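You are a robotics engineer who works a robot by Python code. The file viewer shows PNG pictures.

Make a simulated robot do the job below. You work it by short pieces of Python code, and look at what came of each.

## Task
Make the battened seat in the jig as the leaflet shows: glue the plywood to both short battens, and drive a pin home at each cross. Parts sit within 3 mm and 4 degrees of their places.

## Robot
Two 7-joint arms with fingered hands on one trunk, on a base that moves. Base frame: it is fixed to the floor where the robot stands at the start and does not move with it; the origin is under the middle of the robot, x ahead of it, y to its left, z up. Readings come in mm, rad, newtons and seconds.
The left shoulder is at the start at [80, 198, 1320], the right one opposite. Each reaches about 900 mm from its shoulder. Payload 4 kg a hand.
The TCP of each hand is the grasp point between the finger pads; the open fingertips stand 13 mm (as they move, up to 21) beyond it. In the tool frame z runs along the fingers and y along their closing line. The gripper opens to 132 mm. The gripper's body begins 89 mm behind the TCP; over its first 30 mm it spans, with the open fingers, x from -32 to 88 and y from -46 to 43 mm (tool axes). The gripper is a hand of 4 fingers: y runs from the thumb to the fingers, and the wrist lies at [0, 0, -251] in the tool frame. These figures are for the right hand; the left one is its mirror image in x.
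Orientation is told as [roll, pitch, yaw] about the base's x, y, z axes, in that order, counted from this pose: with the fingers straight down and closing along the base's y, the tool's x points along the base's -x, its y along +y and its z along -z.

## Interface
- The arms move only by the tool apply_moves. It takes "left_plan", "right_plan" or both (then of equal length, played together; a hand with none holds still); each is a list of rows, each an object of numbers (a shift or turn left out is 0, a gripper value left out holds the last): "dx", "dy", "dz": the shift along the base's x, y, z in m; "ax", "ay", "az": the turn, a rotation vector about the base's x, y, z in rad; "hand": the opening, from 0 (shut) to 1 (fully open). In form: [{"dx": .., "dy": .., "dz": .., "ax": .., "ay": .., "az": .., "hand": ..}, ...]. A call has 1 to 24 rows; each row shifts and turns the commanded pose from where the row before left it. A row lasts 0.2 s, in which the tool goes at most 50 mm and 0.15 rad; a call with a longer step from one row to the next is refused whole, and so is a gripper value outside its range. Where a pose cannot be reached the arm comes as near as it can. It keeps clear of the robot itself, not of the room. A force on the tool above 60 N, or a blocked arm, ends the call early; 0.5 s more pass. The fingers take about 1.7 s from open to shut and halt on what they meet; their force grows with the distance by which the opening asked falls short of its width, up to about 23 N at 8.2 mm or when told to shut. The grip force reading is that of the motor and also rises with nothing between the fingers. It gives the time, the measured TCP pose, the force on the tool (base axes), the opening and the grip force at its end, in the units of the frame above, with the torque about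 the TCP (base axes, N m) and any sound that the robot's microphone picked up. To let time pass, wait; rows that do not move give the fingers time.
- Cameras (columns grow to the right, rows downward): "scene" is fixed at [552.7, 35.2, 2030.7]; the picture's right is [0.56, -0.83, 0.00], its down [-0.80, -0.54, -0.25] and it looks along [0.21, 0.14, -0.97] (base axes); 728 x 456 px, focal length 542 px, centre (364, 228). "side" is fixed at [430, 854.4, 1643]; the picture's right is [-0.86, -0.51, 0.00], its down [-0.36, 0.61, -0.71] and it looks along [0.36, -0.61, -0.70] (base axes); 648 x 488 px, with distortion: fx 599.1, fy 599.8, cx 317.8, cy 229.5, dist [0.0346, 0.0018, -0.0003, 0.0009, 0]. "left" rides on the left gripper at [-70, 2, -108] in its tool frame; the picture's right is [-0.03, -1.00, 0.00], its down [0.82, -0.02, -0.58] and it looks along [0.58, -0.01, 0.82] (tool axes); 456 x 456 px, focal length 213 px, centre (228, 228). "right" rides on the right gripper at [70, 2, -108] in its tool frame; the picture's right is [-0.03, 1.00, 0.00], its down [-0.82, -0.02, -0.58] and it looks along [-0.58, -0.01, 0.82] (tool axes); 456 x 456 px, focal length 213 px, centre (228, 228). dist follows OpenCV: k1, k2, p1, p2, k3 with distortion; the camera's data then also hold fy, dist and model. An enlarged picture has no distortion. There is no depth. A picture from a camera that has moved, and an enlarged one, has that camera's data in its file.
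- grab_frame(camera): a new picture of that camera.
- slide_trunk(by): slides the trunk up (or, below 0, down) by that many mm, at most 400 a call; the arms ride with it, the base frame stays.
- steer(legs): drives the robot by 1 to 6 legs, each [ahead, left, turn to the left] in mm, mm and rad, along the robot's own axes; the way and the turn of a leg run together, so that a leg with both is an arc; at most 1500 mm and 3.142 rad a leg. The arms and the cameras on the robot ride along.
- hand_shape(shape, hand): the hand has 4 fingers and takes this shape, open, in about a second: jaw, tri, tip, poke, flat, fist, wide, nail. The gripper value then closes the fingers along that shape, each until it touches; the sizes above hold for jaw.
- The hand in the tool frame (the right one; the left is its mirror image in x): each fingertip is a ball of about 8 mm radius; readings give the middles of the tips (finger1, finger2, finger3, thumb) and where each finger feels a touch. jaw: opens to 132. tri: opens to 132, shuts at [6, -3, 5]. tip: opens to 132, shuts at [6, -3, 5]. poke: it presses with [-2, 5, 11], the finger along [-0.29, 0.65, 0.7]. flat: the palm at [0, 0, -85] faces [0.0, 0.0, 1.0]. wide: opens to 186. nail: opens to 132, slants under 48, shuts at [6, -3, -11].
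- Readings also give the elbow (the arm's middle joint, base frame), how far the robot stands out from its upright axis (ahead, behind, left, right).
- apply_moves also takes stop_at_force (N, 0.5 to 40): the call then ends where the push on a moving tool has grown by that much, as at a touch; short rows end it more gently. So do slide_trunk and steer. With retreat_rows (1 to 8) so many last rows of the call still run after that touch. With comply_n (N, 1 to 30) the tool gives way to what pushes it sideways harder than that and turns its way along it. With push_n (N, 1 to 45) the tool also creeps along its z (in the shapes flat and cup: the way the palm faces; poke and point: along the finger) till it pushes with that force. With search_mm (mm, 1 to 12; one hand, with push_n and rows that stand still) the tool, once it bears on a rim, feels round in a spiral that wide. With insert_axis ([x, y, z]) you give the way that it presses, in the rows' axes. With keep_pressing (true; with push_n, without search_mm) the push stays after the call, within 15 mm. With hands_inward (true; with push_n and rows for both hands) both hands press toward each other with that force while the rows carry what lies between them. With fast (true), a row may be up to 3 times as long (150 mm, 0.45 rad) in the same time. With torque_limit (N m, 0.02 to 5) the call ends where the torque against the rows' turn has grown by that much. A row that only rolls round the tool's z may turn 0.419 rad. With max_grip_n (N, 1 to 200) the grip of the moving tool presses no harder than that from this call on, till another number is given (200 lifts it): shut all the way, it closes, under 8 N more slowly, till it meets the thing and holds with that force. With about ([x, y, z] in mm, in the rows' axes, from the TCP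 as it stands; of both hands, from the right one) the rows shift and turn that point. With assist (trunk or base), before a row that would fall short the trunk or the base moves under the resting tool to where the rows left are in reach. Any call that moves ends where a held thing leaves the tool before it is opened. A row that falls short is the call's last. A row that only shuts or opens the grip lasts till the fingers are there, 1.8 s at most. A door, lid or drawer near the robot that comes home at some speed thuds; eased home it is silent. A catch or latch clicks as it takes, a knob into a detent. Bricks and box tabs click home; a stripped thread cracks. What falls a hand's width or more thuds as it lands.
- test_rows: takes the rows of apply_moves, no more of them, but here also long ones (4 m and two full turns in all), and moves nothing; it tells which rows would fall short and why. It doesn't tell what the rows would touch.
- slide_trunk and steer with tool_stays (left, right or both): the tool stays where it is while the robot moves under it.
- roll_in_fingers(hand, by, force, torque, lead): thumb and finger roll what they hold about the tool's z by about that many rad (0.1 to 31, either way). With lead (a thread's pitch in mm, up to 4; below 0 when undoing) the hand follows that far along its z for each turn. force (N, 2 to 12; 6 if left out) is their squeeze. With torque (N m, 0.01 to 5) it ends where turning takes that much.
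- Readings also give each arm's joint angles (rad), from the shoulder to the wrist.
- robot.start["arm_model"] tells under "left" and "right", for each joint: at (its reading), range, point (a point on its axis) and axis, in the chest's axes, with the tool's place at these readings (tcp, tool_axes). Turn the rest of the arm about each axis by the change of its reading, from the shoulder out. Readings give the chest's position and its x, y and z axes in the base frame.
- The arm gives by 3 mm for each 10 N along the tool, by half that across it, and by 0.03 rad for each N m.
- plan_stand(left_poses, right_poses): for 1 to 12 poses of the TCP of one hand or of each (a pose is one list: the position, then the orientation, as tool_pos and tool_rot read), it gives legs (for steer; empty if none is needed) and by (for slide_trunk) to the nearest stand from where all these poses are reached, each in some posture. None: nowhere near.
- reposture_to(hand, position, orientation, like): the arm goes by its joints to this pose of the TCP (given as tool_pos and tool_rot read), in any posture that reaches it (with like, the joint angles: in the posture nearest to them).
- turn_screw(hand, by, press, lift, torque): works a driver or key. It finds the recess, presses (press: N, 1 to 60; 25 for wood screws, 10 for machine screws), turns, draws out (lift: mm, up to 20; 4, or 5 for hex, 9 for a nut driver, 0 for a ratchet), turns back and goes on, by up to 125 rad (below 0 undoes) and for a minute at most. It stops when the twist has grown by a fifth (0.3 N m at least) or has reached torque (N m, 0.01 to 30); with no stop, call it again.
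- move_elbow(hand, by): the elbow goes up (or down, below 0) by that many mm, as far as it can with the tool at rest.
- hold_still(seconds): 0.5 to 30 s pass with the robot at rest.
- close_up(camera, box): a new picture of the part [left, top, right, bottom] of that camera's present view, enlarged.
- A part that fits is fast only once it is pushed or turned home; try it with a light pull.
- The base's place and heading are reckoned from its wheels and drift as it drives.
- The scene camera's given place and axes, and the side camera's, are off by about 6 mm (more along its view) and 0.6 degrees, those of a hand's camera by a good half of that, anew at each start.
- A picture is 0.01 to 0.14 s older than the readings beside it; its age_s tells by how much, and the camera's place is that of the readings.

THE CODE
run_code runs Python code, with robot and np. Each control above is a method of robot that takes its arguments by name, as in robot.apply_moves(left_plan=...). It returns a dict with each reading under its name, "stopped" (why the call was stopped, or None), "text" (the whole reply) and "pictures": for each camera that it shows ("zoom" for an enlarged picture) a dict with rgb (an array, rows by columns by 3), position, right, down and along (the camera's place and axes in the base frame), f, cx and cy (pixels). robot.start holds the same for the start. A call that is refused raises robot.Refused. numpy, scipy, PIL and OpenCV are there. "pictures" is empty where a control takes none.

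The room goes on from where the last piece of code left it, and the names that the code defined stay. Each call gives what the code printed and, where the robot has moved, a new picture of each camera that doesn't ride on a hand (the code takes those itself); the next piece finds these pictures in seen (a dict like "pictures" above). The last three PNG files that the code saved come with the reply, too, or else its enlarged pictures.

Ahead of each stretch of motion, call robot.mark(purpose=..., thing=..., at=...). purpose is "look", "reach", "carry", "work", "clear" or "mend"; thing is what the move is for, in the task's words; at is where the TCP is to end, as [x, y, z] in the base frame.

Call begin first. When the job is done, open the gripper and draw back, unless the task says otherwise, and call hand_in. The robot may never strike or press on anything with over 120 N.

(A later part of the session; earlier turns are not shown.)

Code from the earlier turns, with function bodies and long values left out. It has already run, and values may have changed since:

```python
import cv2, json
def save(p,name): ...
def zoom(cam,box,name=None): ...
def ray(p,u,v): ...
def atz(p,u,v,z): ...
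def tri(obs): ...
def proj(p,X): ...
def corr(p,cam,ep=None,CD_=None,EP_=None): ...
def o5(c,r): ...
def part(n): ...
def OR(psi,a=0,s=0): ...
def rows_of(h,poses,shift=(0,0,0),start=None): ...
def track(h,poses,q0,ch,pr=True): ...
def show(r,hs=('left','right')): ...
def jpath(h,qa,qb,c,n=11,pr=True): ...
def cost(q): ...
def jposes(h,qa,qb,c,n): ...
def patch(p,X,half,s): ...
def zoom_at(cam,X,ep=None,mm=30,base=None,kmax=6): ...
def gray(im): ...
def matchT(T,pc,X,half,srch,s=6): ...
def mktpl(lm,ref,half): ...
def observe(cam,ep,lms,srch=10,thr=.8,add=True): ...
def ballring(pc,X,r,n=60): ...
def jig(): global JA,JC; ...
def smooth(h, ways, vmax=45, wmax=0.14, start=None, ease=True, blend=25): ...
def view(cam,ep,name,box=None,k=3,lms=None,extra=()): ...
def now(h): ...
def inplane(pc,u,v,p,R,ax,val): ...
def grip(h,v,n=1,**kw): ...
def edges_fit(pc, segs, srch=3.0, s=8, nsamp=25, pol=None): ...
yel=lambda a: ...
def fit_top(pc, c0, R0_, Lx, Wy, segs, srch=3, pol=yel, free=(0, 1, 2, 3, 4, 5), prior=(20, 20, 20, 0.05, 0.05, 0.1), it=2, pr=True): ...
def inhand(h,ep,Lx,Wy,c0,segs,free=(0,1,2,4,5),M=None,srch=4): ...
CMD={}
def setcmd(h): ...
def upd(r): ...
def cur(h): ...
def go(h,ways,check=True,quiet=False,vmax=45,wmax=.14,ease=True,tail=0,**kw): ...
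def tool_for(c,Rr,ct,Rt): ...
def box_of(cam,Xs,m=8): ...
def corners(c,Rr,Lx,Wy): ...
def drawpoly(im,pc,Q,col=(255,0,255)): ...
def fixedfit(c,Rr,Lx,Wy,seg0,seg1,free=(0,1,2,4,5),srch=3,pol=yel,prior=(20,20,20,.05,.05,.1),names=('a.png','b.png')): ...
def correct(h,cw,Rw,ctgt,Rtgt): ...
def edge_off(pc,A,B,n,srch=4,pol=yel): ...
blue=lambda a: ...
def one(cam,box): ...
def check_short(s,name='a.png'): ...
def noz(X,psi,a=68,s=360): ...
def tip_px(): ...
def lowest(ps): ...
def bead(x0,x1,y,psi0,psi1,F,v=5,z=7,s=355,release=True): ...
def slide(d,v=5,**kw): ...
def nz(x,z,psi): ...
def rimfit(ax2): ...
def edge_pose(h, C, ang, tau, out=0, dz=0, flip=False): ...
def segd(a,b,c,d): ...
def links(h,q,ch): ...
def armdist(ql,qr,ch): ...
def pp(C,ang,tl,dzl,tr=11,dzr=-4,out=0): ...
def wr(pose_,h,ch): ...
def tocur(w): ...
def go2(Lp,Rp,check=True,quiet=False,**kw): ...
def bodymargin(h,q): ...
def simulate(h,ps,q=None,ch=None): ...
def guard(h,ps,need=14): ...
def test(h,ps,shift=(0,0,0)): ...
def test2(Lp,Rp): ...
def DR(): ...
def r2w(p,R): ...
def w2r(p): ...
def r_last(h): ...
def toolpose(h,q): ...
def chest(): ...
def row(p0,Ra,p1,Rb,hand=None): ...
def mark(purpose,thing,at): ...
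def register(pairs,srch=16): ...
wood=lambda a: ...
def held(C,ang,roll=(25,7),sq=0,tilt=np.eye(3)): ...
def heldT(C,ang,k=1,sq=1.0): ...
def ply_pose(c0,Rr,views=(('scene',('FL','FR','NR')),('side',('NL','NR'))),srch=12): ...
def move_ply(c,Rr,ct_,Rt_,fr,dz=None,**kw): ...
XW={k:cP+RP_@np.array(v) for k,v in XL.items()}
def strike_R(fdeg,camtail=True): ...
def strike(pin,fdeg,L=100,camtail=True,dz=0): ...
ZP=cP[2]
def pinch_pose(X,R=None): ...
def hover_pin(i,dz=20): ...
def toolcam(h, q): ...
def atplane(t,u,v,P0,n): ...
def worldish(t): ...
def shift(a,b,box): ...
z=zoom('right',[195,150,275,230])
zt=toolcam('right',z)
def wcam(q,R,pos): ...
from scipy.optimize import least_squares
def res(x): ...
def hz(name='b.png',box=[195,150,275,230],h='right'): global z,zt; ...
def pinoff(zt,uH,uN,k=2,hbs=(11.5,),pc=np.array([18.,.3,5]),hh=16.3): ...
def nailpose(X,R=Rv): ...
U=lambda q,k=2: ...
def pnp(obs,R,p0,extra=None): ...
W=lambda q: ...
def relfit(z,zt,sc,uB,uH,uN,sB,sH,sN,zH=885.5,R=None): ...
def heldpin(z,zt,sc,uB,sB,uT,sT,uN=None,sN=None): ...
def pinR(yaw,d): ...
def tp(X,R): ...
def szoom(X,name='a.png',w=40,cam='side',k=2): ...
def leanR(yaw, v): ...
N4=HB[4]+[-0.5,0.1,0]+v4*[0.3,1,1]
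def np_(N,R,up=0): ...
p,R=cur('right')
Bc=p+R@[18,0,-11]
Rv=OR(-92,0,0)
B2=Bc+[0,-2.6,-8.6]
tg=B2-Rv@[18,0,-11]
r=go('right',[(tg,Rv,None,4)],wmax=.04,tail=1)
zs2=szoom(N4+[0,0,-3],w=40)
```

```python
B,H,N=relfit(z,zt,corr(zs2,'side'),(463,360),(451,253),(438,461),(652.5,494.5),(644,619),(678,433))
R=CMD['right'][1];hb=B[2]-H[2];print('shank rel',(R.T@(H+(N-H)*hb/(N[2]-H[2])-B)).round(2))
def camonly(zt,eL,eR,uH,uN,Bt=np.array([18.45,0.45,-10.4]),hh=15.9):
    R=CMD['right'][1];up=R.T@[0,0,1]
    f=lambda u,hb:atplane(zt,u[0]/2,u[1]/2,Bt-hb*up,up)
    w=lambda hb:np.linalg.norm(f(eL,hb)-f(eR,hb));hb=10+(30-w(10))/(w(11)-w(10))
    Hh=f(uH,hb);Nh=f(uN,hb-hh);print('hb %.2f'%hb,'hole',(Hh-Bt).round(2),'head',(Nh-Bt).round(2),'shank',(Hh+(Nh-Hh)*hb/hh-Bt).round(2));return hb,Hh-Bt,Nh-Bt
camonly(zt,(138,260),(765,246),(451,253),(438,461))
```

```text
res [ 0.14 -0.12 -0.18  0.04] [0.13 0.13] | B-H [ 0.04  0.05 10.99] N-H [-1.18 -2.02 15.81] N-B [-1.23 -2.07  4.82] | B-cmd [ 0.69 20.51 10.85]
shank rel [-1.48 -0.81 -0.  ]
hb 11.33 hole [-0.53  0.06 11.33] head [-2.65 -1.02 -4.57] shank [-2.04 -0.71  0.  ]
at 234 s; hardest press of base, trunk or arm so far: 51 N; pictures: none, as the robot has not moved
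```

```python
p,R=cur('right');tg=p+[-0.1,-1.65,-1.3]
r=robot.apply_moves(right_plan=rows_of('right',[(tg,R),(tg,R),(tg,R)]));show(r,('right',));print(r.get('right_touch'),r.get('right_mean force'));CMD['right']=(tg,R)
hz('b.png',[197,170,277,250])
```

```text
t 234.8 stopped: None
  right [973.3, -304.4, 886.3] [  0.   -0.1 -92.3] F [0.7, 0.9, 0.2] T [0.0, -0.01, 0.03] gap 8.7 grip 0.0 q [0.216, 0.627, 0.553, 0.18, 0.483, -1.621, 0.312]
  >> right joints allow a turn about the tool's z of: [2.618, -3.316] | hardest press of base, trunk or arm so far: 51 N | stops so far: 2
None [0.14, 0.31, -0.26]
at 235 s; hardest press of base, trunk or arm so far: 51 N; pictures: scene, side, b.png
```

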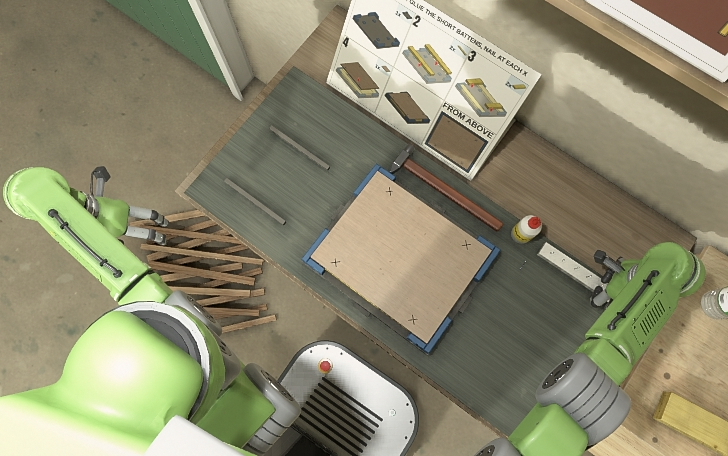

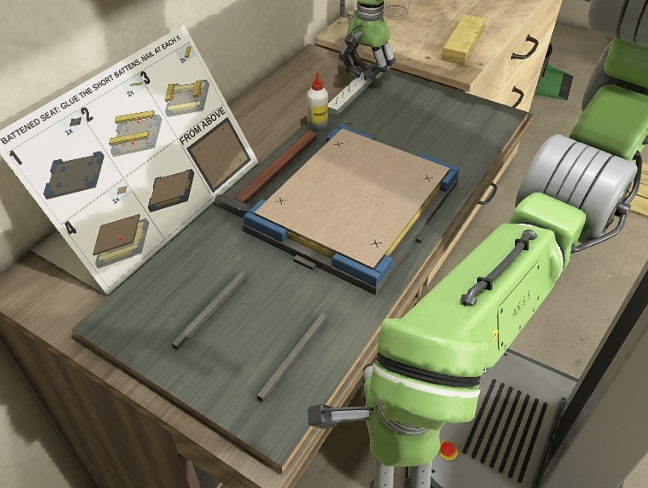

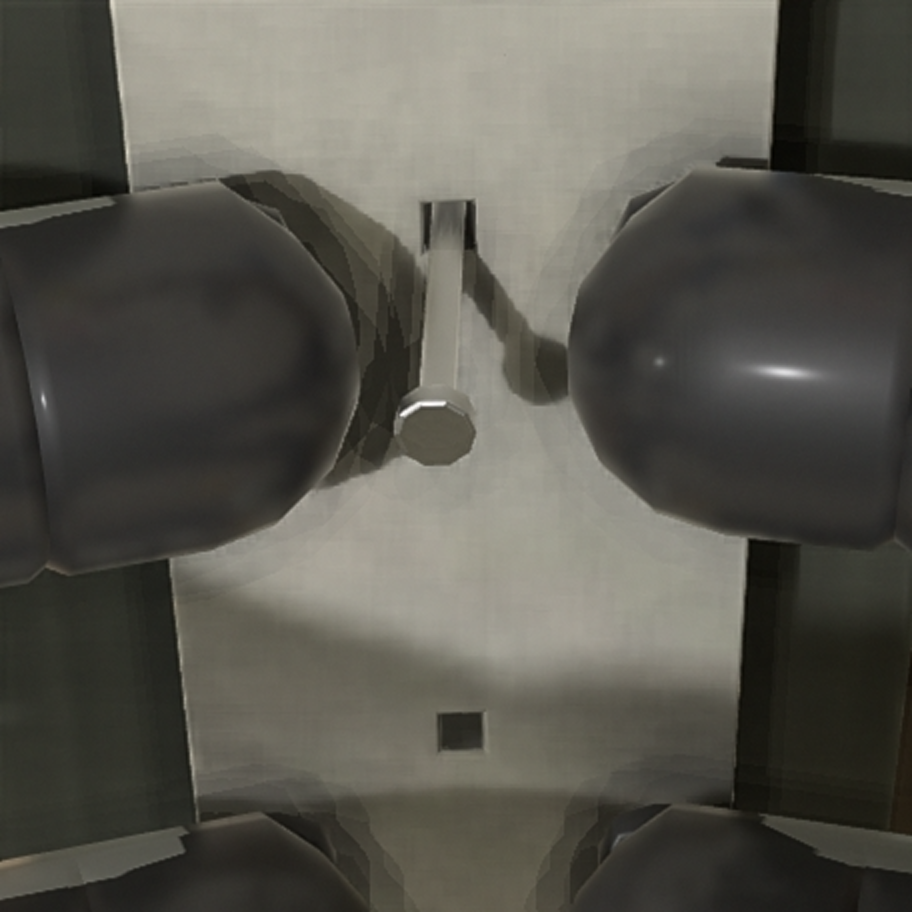

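```python
camonly(zt,(133,233),(767,219),(448,226),(435,435))
mark('reach','pin',cur('right')[0])
r=robot.apply_moves(right_plan=[{'hand':0.0}]*3,max_grip_n=4);show(r,('right',));print(r.get('right_touch'),r.get('right_mean force'),r['right_fingertips'])
hz('b.png',[197,170,277,250])
zs2=szoom(N4+[0,0,-3],w=40)
```

```text
hb 10.89 hole [ 1.08 -0.08 10.89] head [-1.11 -1.14 -5.01] shank [-0.42 -0.81  0.  ]
t 236.0 stopped: None
  right [973.2, -304.2, 886.2] [  0.   -0.1 -92.3] F [-0.3, -1.1, -0.3] T [0.03, 0.02, 0.01] gap 0.2 grip 3.9 q [0.216, 0.627, 0.553, 0.18, 0.483, -1.621, 0.312]
  >> right joints allow a turn about the tool's z of: [2.618, -3.316] | hardest press of base, trunk or arm so far: 51 N | stops so far: 2
[[19.5, -0.6, -10.8], None, None, [19.1, -0.5, -11.2]] [-0.08, -0.29, 0.16] [[18.0, 5.8, -11.2], [-17.8, 5.8, -10.7], [-18.2, -6.4, -10.6], [18.6, -6.8, -11.4]]
at 236 s; hardest press of base, trunk or arm so far: 51 N; pictures: scene, side, b.png, a.png
```

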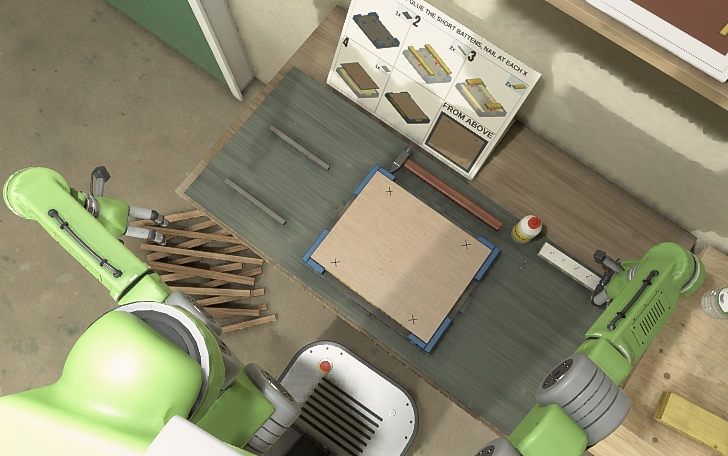

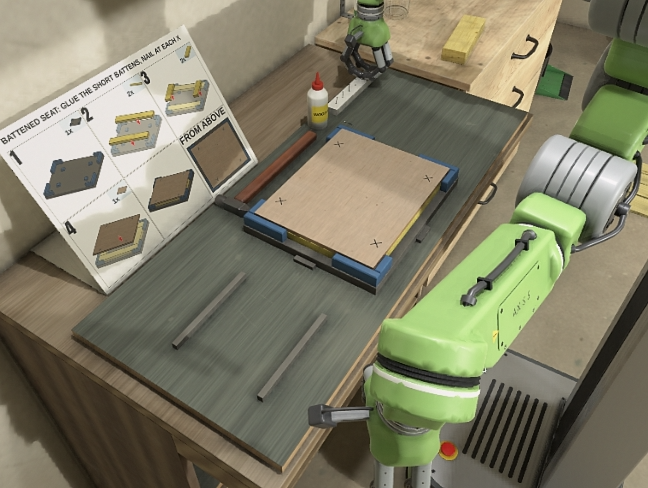

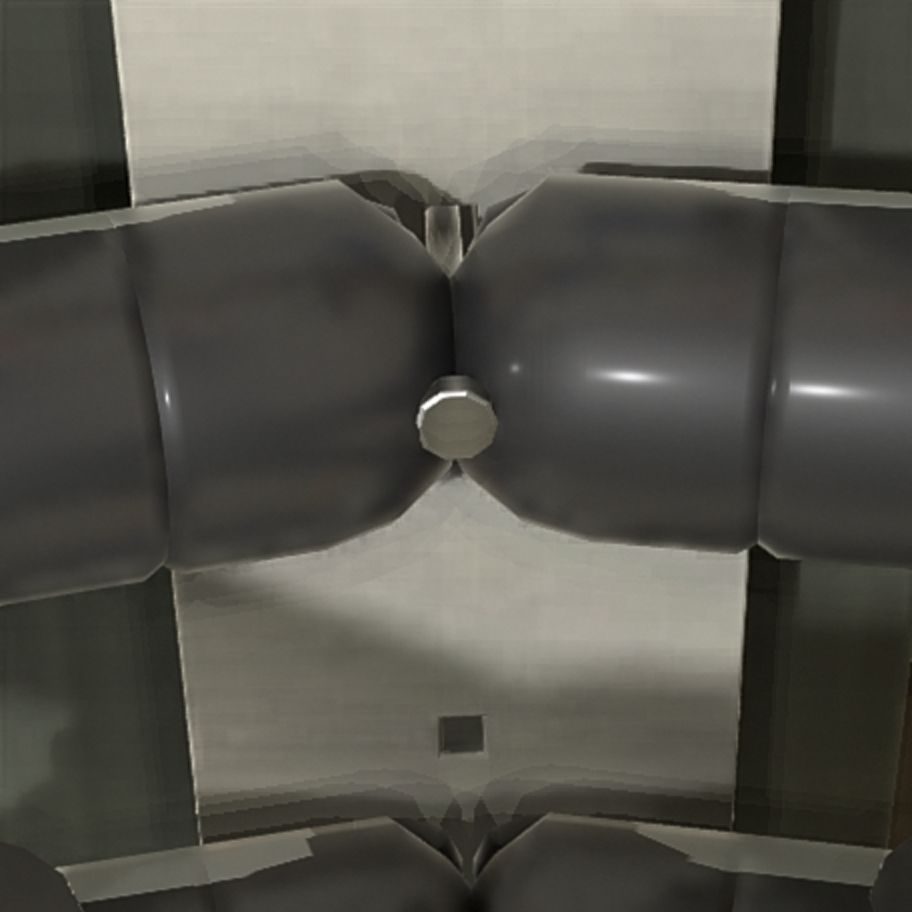

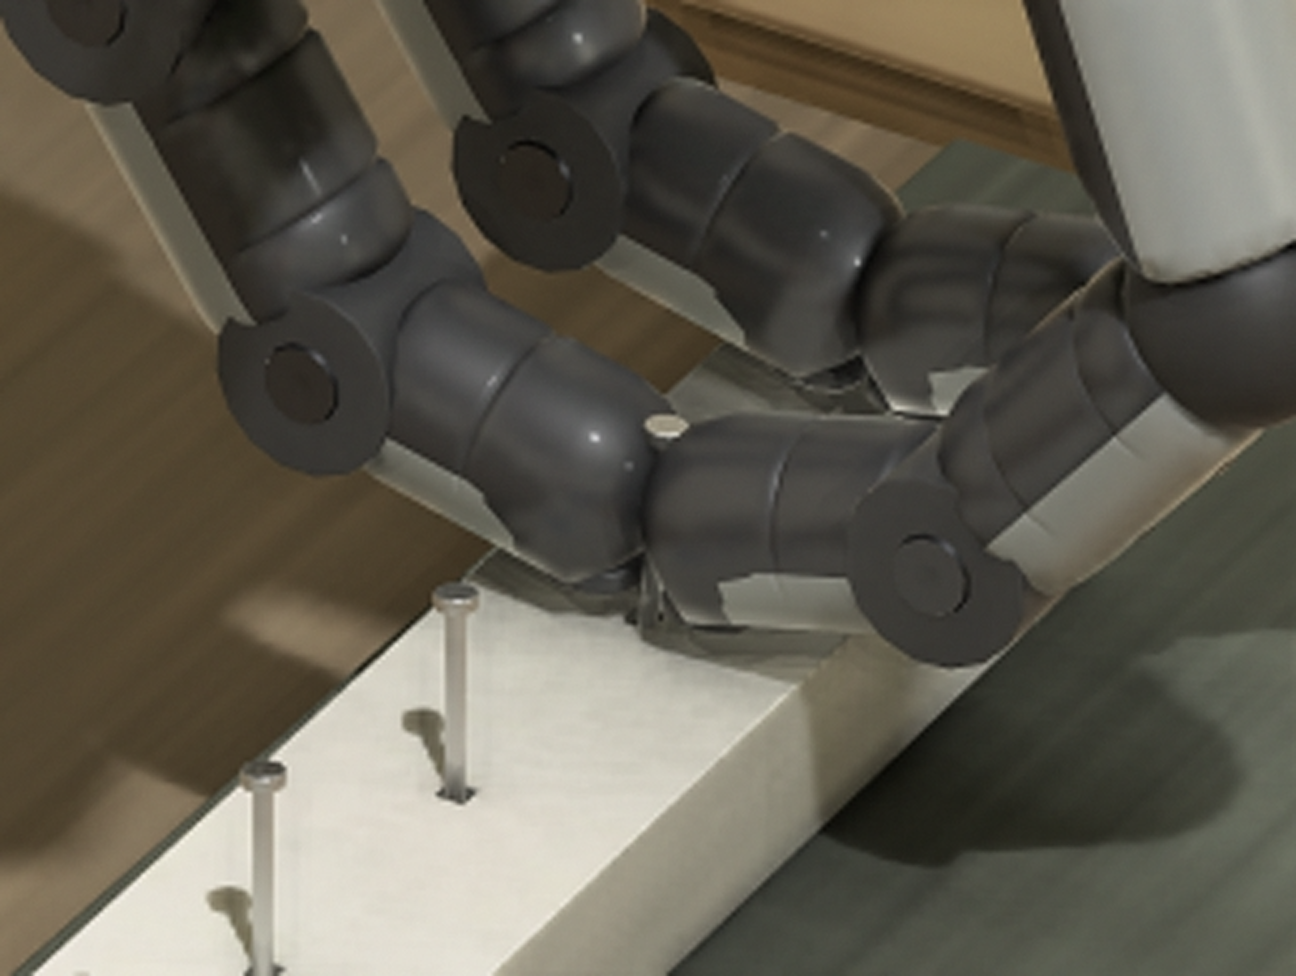

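```python
def small(box=[217,190,257,230],h='right'):
    q=zoom(h,box);return q['rgb']
ims=[small()]
for k in range(2):
    r=robot.hold_still(seconds=1.0);upd(r);print(r['t'],r.get('right_touch'),r.get('right_mean force'),r['right_grasp_force']);ims.append(small())
save(np.hstack(ims),'b.png')
```

```text
237.0 [[19.0, -0.3, -11.0], None, None, [18.8, -1.0, -11.1]] [-0.17, -0.18, -0.38] 2.8
238.0 [[18.9, 0.5, -11.2], None, None, [18.7, -0.8, -11.1]] [-0.03, -0.01, -0.08] 3.0
at 238 s; hardest press of base, trunk or arm so far: 51 N; pictures: scene, side, b.png
```

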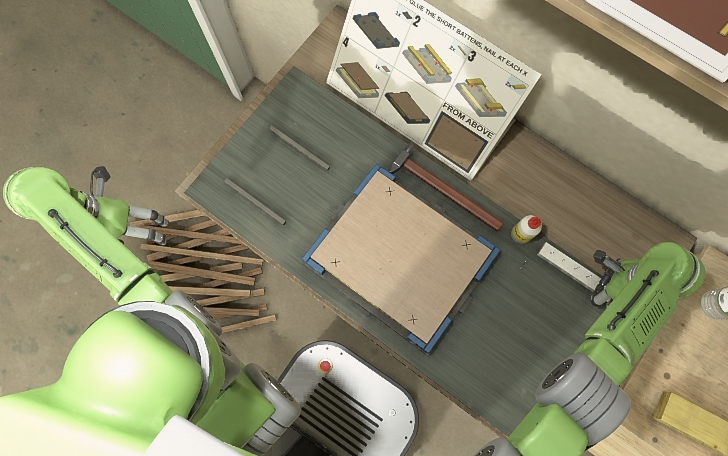

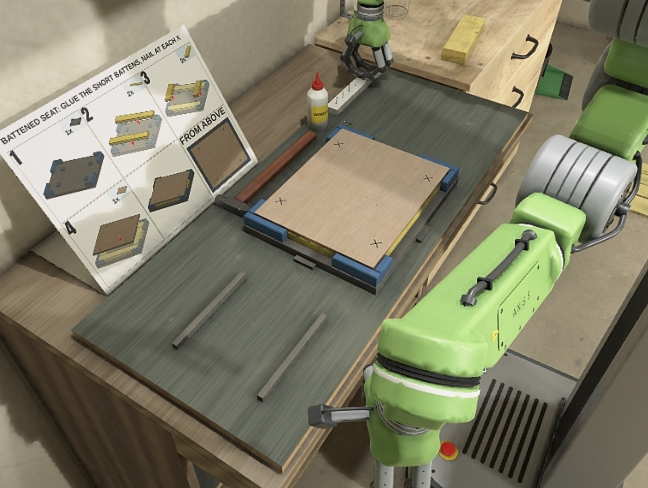

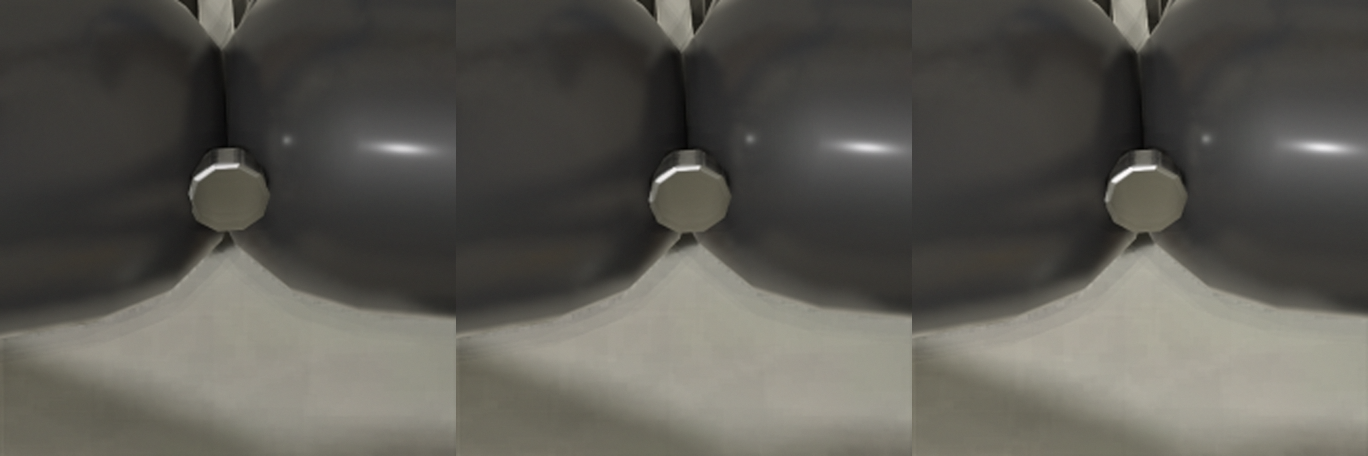

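```python
p,R=cur('right');tg=p+[0,-1.2,26]
mark('carry','pin',tg)
r=go('right',[(p+[0,-1.0,10],R,None,4),(tg,R,None,8)],tail=1);print(r.get('right_touch'))
hz('b.png',[197,160,277,240])
zs2=szoom(N4+[0,0,16],w=40)
```

```text
t 240.1 stopped: None
  right [972.3, -305.5, 911.2] [  0.   -0.1 -92.4] F [0.2, 1.0, 0.5] T [0.01, 0.01, 0.02] gap 0.2 grip 3.0 q [0.22, 0.569, 0.667, 0.197, 0.525, -1.719, 0.351]
  >> right joints allow a turn about the tool's z of: [2.618, -3.491] | hardest press of base, trunk or arm so far: 51 N | stops so far: 2
  cmd [ 972.1 -307.8  910.3] read-cmd [-2.  -0.8  0.9] cam-cmd [-2.2 -0.9  1.2] [-0.22  0.1  -0.27] meanF None
[[18.7, 0.1, -11.4], None, None, [18.6, -1.0, -11.6]]
at 240 s; hardest press of base, trunk or arm so far: 51 N; pictures: scene, side, b.png, a.png
```

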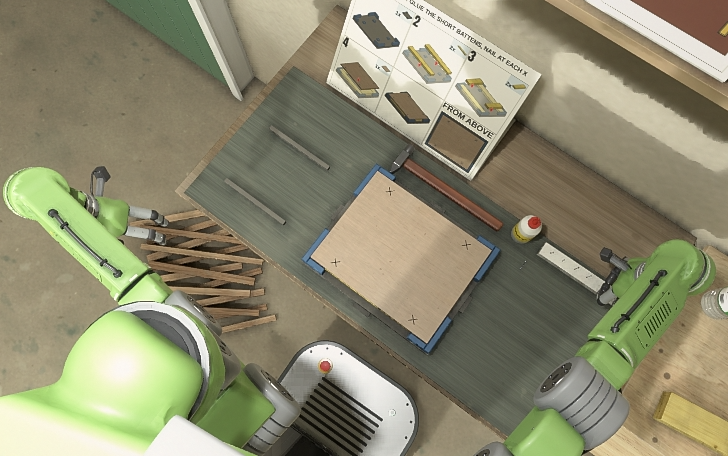

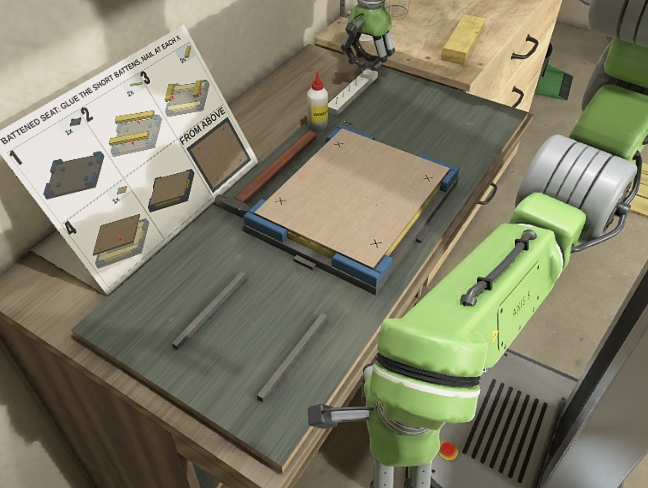

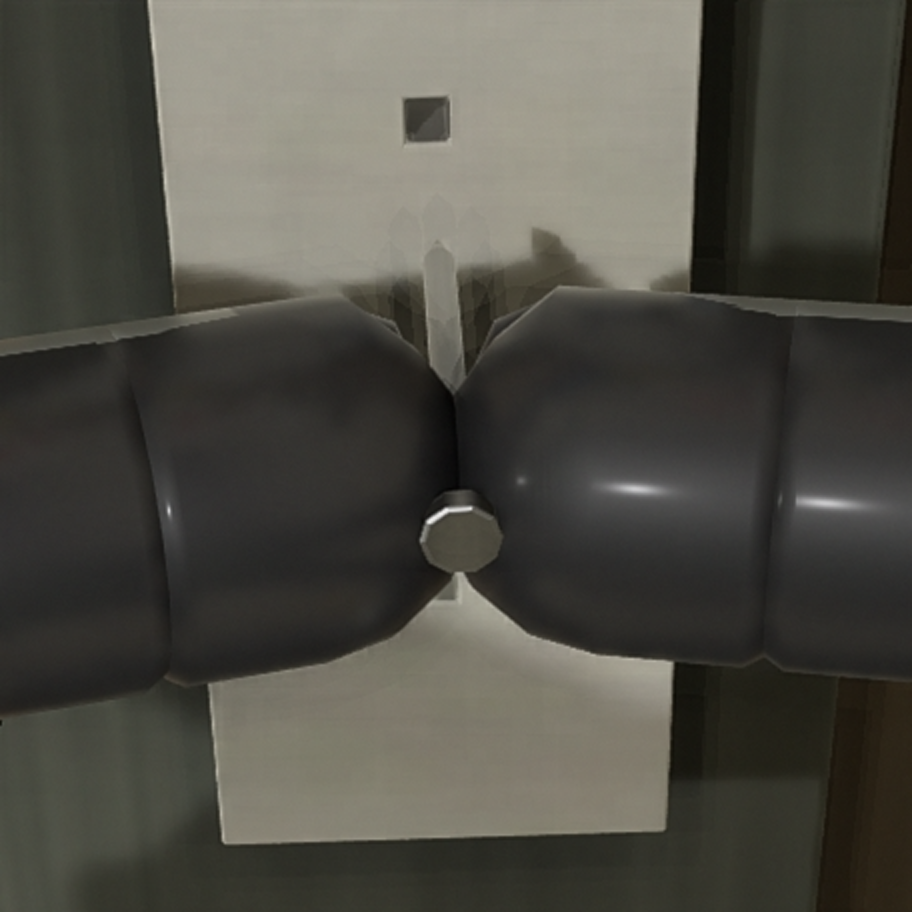

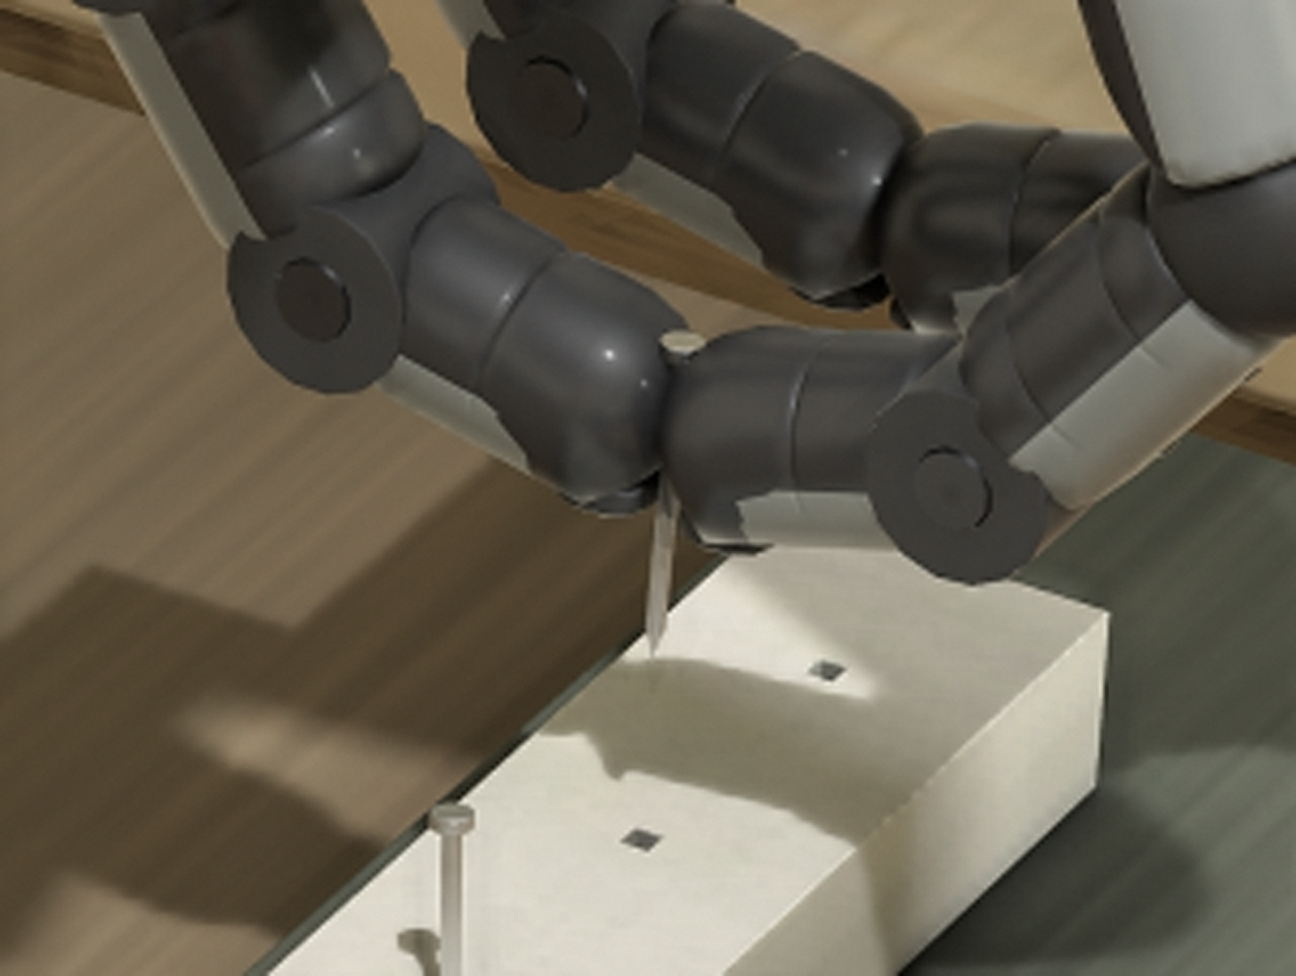

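```python
Tt=heldpin(z,zt,corr(zs2,'side'),(458,481),(683,409),(437,242),(652,657),(461,540),(681,342))
def pin_from_hand(zt,uN,uT,L=26.0,zN=None,Bt=np.array([18.75,0.4,-11.0])):
    # head top and tip from the hand picture alone: the pin passes the pinch line at the felt x
    out=[]
    for zN_ in ([zN] if zN else (-16.5,-17,-17.5)):
        Nt=atplane(zt,uN[0]/2,uN[1]/2,[0,0,zN_],np.array([0,0,1.]));o,d=ray(zt,uT[0]/2,uT[1]/2)
        b=(Nt-o)@d;t=b+np.sqrt(b*b-((Nt-o)@(Nt-o)-L*L));T=o+d*t;dd=(T-Nt)/L
        print(zN_,'head',Nt.round(2),'tip',T.round(2),'lean',np.degrees(dd[:2]).round(1),'at pinch',(Nt+dd*(Bt[2]-Nt[2])/dd[2]-Bt).round(2));out.append((T,dd))
    return out
o=pin_from_hand(zt,(461,540),(437,242))
```

```text
Bt [ 18.2    0.44 -11.02] shift [-0.38  0.38 -0.89] tip tool [20.97  0.24  9.07] [0.19 0.19]
head tool [ 18.83   0.47 -17.12] [0.15 0.15] len 26.274006926662206 lean [ 4.67941677 -0.49768064]
-16.5 head [ 18.36   0.38 -16.5 ] tip [20.71  0.1   9.39] lean [ 5.2 -0.6] at pinch [ 0.11 -0.08  0.  ]
-17 head [ 18.65   0.36 -17.  ] tip [20.92  0.09  8.9 ] lean [ 5.  -0.6] at pinch [ 0.43 -0.1   0.  ]
-17.5 head [ 18.94   0.35 -17.5 ] tip [21.13  0.08  8.41] lean [ 4.8 -0.6] at pinch [ 0.74 -0.12  0.  ]
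at 240 s; hardest press of base, trunk or arm so far: 51 N; pictures: none, as the robot has not moved
```

```python
TIP=np.array([20.95,0.15,9.0]);dP=np.array([0.0855,-0.01,0.996]);Rp=pinR(-92,dP)
p,R=cur('right');X=np.array([880.66,-6.0,ZP+8])
mark('carry','pin',tp(X,Rp)[0])
r=go('right',[tp([955,-272,922],R),tp([905,-205,940],Rp)],vmax=14,tail=0);print(r.get('right_touch'))
hz('b.png',[197,160,277,240])
```

```text
t 242.6 stopped: None
  right [906.5, -222.6, 950.8] [  0.7  -4.8 -92.2] F [-0.9, 0.2, -0.2] T [-0.01, -0.03, 0.02] gap 0.2 grip 3.1 q [0.038, -0.003, 1.323, 0.271, 0.539, -1.925, 0.628]
  >> right joints allow a turn about the tool's z of: [2.443, -3.84] | hardest press of base, trunk or arm so far: 51 N | stops so far: 2
  cmd [ 904.  -225.1  950.8] read-cmd [ 0.1 -0.7  0. ] cam-cmd [-0.  -0.7  1.1] [ 0.11  0.18 -0.2 ] meanF None
[[20.3, 0.0, -10.9], None, None, [20.2, -1.4, -10.1]]
at 243 s; hardest press of base, trunk or arm so far: 51 N; pictures: scene, side, b.png
```

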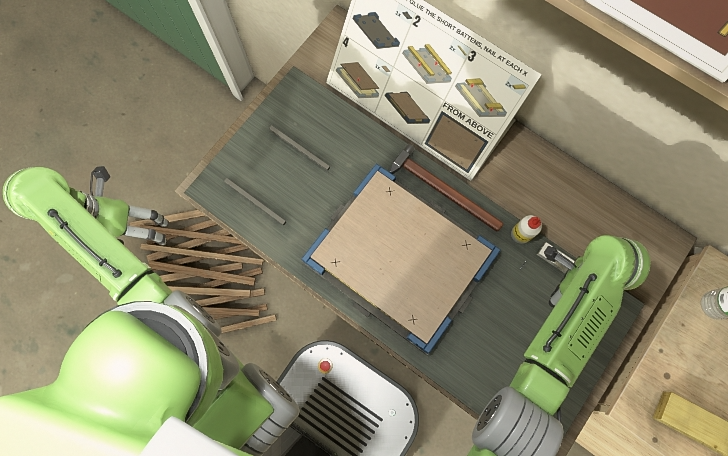

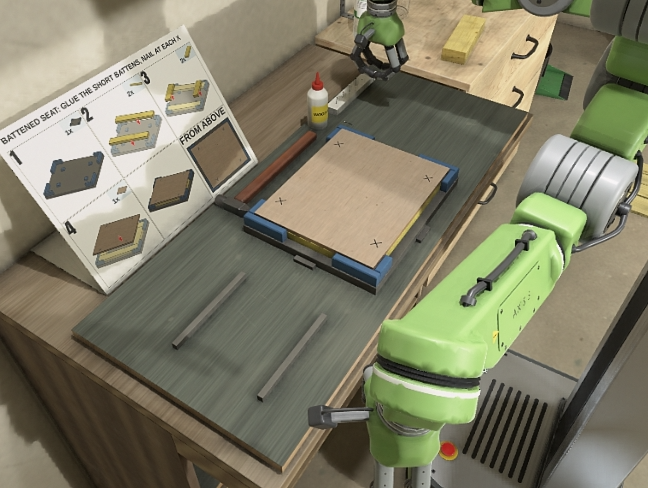

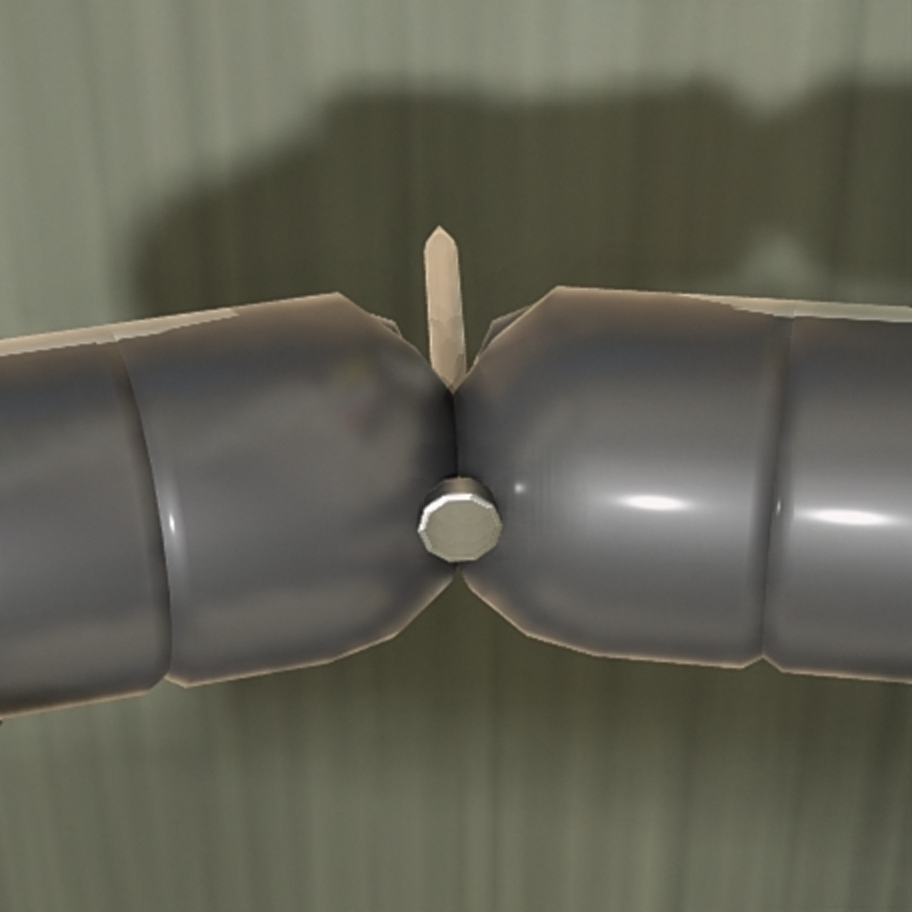

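```python
def headpos(img,guess,r=20):
    # centre of the bright head top in a [197,160,277,240] zoom (1x), by best disc-edge fit
    g=cv2.cvtColor(img,cv2.COLOR_RGB2GRAY).astype(np.float32);g=cv2.GaussianBlur(g,(0,0),.7)
    a=np.linspace(0,2*np.pi,48,endpoint=False);best=None
    for du in np.arange(-14,14.1,.25):
        u=guess[0]+du;vs=guess[1]+np.arange(-25,25.1,.25)
        def ring(rx,ry): return cv2.remap(g,np.broadcast_to(u+rx*np.cos(a)-.5,(len(vs),48)).astype(np.float32),(vs[:,None]+ry*np.sin(a)-.5).astype(np.float32),cv2.INTER_LINEAR)
        s=np.abs(ring(r-1.8,r*.87-1.8)-ring(r+1.8,r*.87+1.8)).mean(1);k=s.argmax()
        if best is None or s[k]>best[0]: best=(s[k],u,vs[k])
    return np.array(best[1:])*2
HG=np.array([230,264.]);print(headpos(z['rgb'],HG))
def step(X,R,vmax,**kw):
    global HG
    r=go('right',[tp(X,R)],vmax=vmax,quiet=True,**kw);hz('b.png',[197,160,277,240]);h=headpos(z['rgb'],HG);HG=h/2
    print('t',r['t'],'tip at',np.round(X),'head',h,'touch',r.get('right_touch'),r['right_grasp_force'],r['right_joint angles'],r['chest position'][2],r['stopped']);return r
r=step([900,-178,938],Rp,5)
```

```text
[459.5 527.5]
t 244.5 tip at [ 900 -178  938] head [459.5 526. ] touch [[20.0, 0.3, -11.4], None, None, [20.4, -0.5, -10.8]] 2.9 [-0.019, -0.031, 1.351, 0.267, 0.539, -1.925, 0.686] 1407.2 None
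at 244 s; hardest press of base, trunk or arm so far: 51 N; pictures: scene, side, b.png
```

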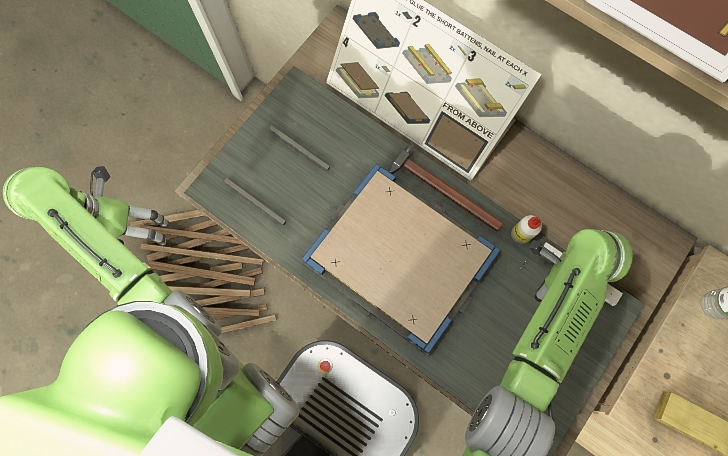

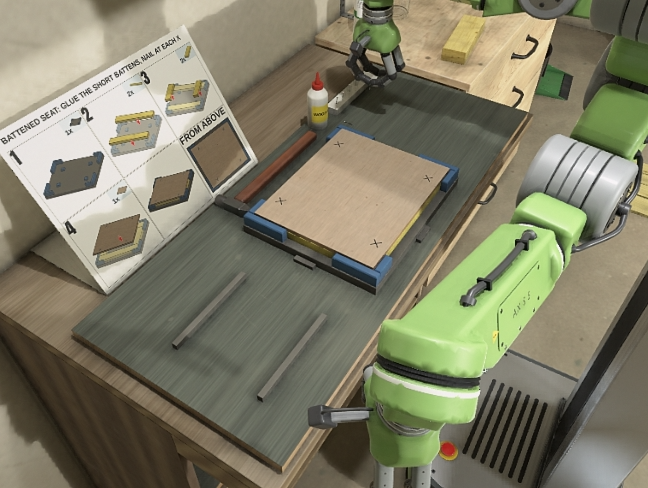

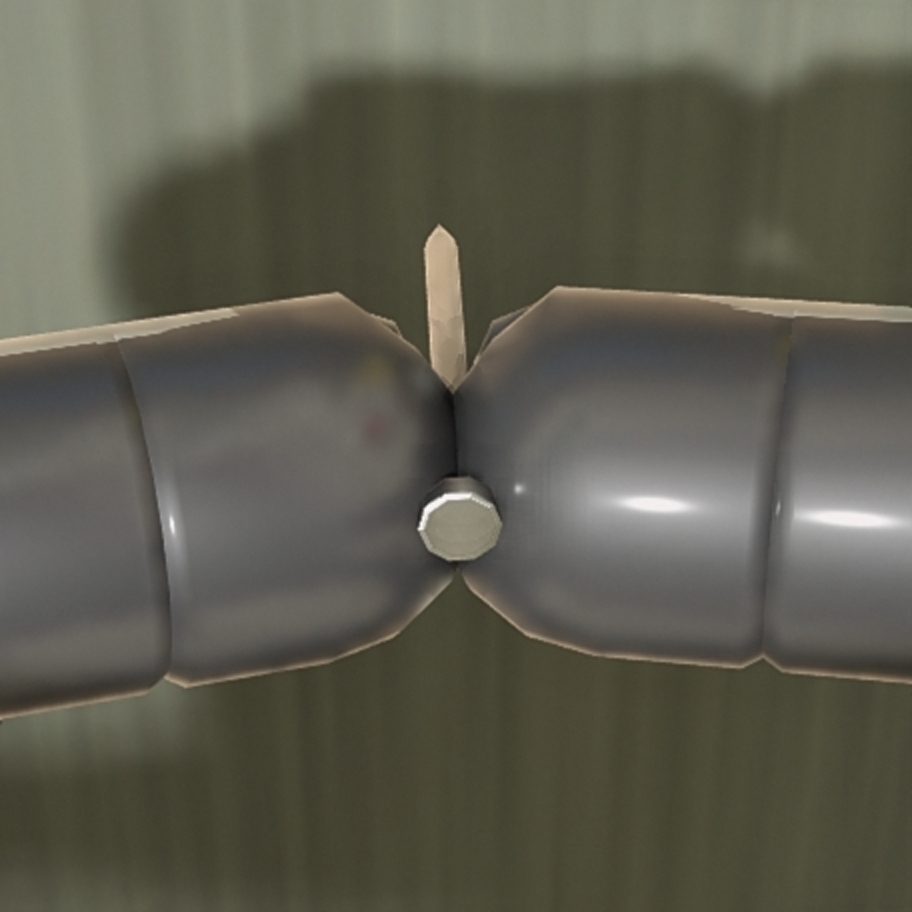

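```python
r=step([882,-100,935],Rp,6)
if abs(HG[1]*2-526)<8:
    r=step([880.66,-6.0,ZP+9],Rp,6,tail=1)
    zs2=szoom(np.r_[XW['FR'][:2],ZP+14],w=45)
```

```text
t 248.0 tip at [ 882 -100  935] head [466.5 526. ] touch [[19.4, 1.3, -10.7], None, None, [20.0, -1.0, -10.9]] 2.3 [-0.188, -0.082, 1.401, 0.267, 0.55, -1.944, 0.864] 1404.3 None
t 252.5 tip at [881.  -6. 923.] head [467.5 524. ] touch [[19.9, 0.7, -11.1], None, None, [20.1, -0.6, -11.0]] 3.5 [-0.379, 0.082, 1.265, 0.183, 0.525, -1.887, 1.03] 1404.3 None
at 252 s; hardest press of base, trunk or arm so far: 51 N; pictures: scene, side, b.png, a.png
```

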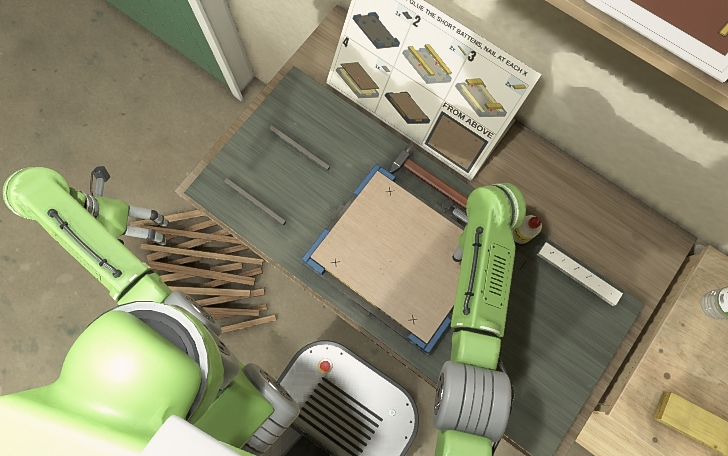

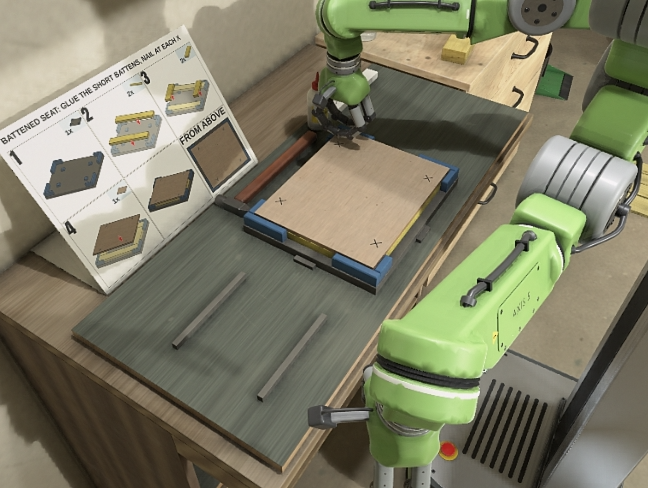

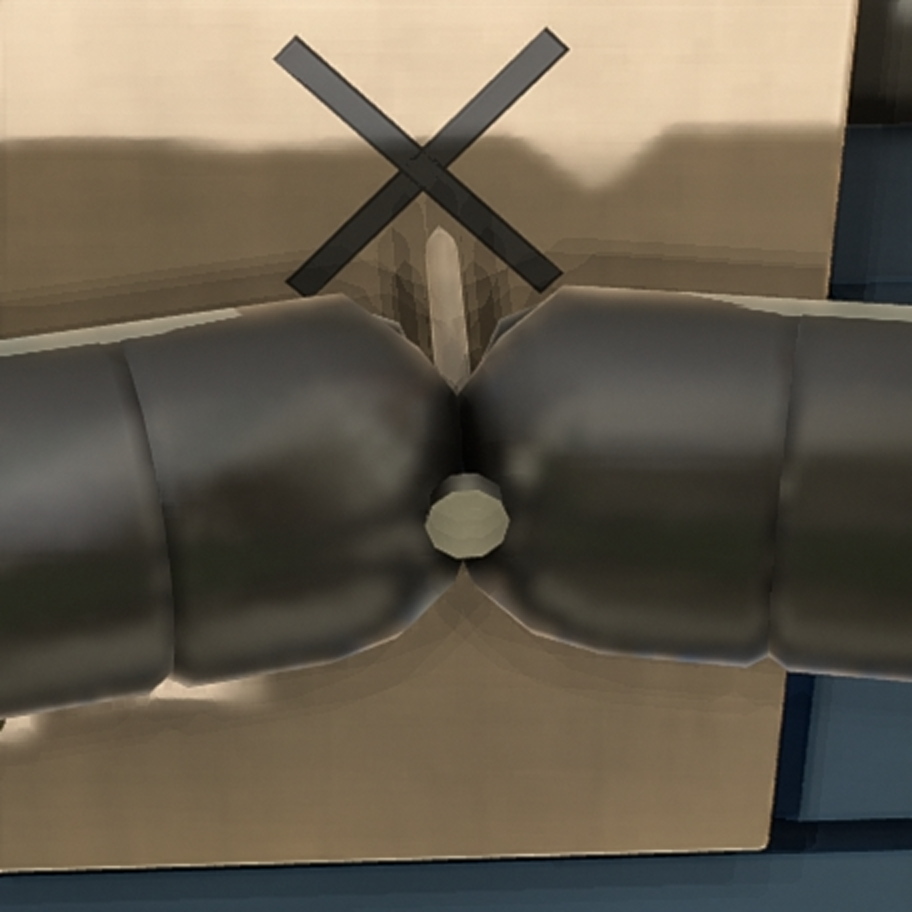

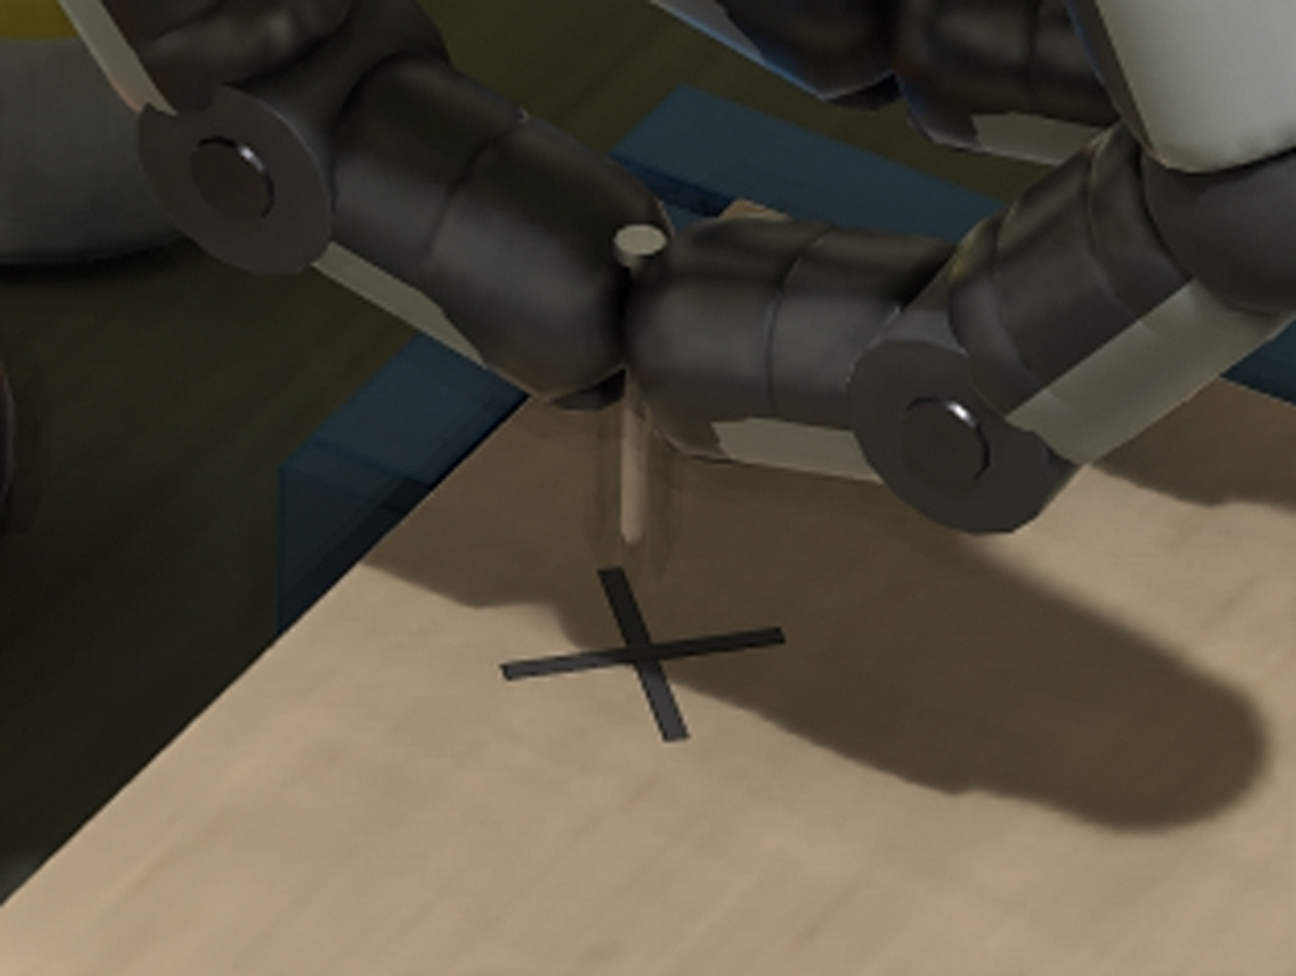

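```python
def overcross(z,zt,sc,uX,uT,uN,sX,sT,sN,zN=-17.1):
    R=CMD['right'][1];Nt=atplane(zt,uN[0]/2,uN[1]/2,[0,0,zN],np.array([0,0,1.]));X=atz(sc,sX[0]/2,sX[1]/2,ZP)
    def res(c): return np.r_[(proj(wcam(z,R,c),X)-np.array(uX)/2)/10,(proj(sc,c+R@(Nt-zt['position']))-np.array(sN)/2)/6]
    s=least_squares(res,CMD['right'][0]+R@zt['position']);c=s.x;N=c+R@(Nt-zt['position'])
    o,d=ray(wcam(z,R,c),uT[0]/2,uT[1]/2);b=(N-o)@d;T=o+d*(b+np.sqrt(b*b-((N-o)@(N-o)-26.2**2)))
    T2,e=tri([(wcam(z,R,c),uT[0]/2,uT[1]/2),(sc,sT[0]/2,sT[1]/2)])
    print('res',s.fun.round(2),'tip-cross',(T-X).round(2),'tri',(T2-X).round(2),'head-cross',(N-X).round(2),'lean',np.degrees((N-T)[:2]/26.2).round(1));return T-X,N-X
dT,dN=overcross(z,zt,corr(zs2,'side'),(424,168),(441,226),(467,524),(642,655),(631,556),(640,240))
```

```text
res [ 0.11 -0.11 -0.11  0.04] tip-cross [0.48 1.22 9.19] tri [0.49 1.11 8.98] head-cross [ 0.53  1.2  35.39] lean [ 0.1 -0. ]
at 252 s; hardest press of base, trunk or arm so far: 51 N; pictures: none, as the robot has not moved
```

```python
p,R=cur('right');tg=p-dT+[0,0,-1.0]
mark('work','pin',tg)
rows=rows_of('right',[(p+[-dT[0],-dT[1],-3],R),(p+[-dT[0],-dT[1],-6],R),(p+[-dT[0],-dT[1],-8.2],R),(tg+[0,0,.9],R),(tg,R),(tg,R),(tg,R),(tg,R)])
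r=robot.apply_moves(right_plan=rows);CMD['right']=(tg,R);show(r,('right',));print(r.get('right_touch'),r.get('right_mean force'))
hz('b.png',[197,160,277,240]);h=headpos(z['rgb'],HG);HG=h/2;print(h)
zs2=szoom(np.r_[XW['FR'][:2],ZP+14],w=45)
```

```text
t 254.3 stopped: None
  right [880.7, -25.0, 924.7] [  0.6  -4.8 -92.2] F [0.1, -0.4, -0.2] T [0.04, 0.02, -0.01] gap 0.2 grip 2.3 q [-0.375, 0.079, 1.237, 0.206, 0.518, -1.876, 1.021]
  >> right joints allow a turn about the tool's z of: [1.92, -4.189] | hardest press of base, trunk or arm so far: 51 N | stops so far: 2
None [0.2, 0.11, 0.05]
[475. 474.]
at 254 s; hardest press of base, trunk or arm so far: 51 N; pictures: scene, side, b.png, a.png
```

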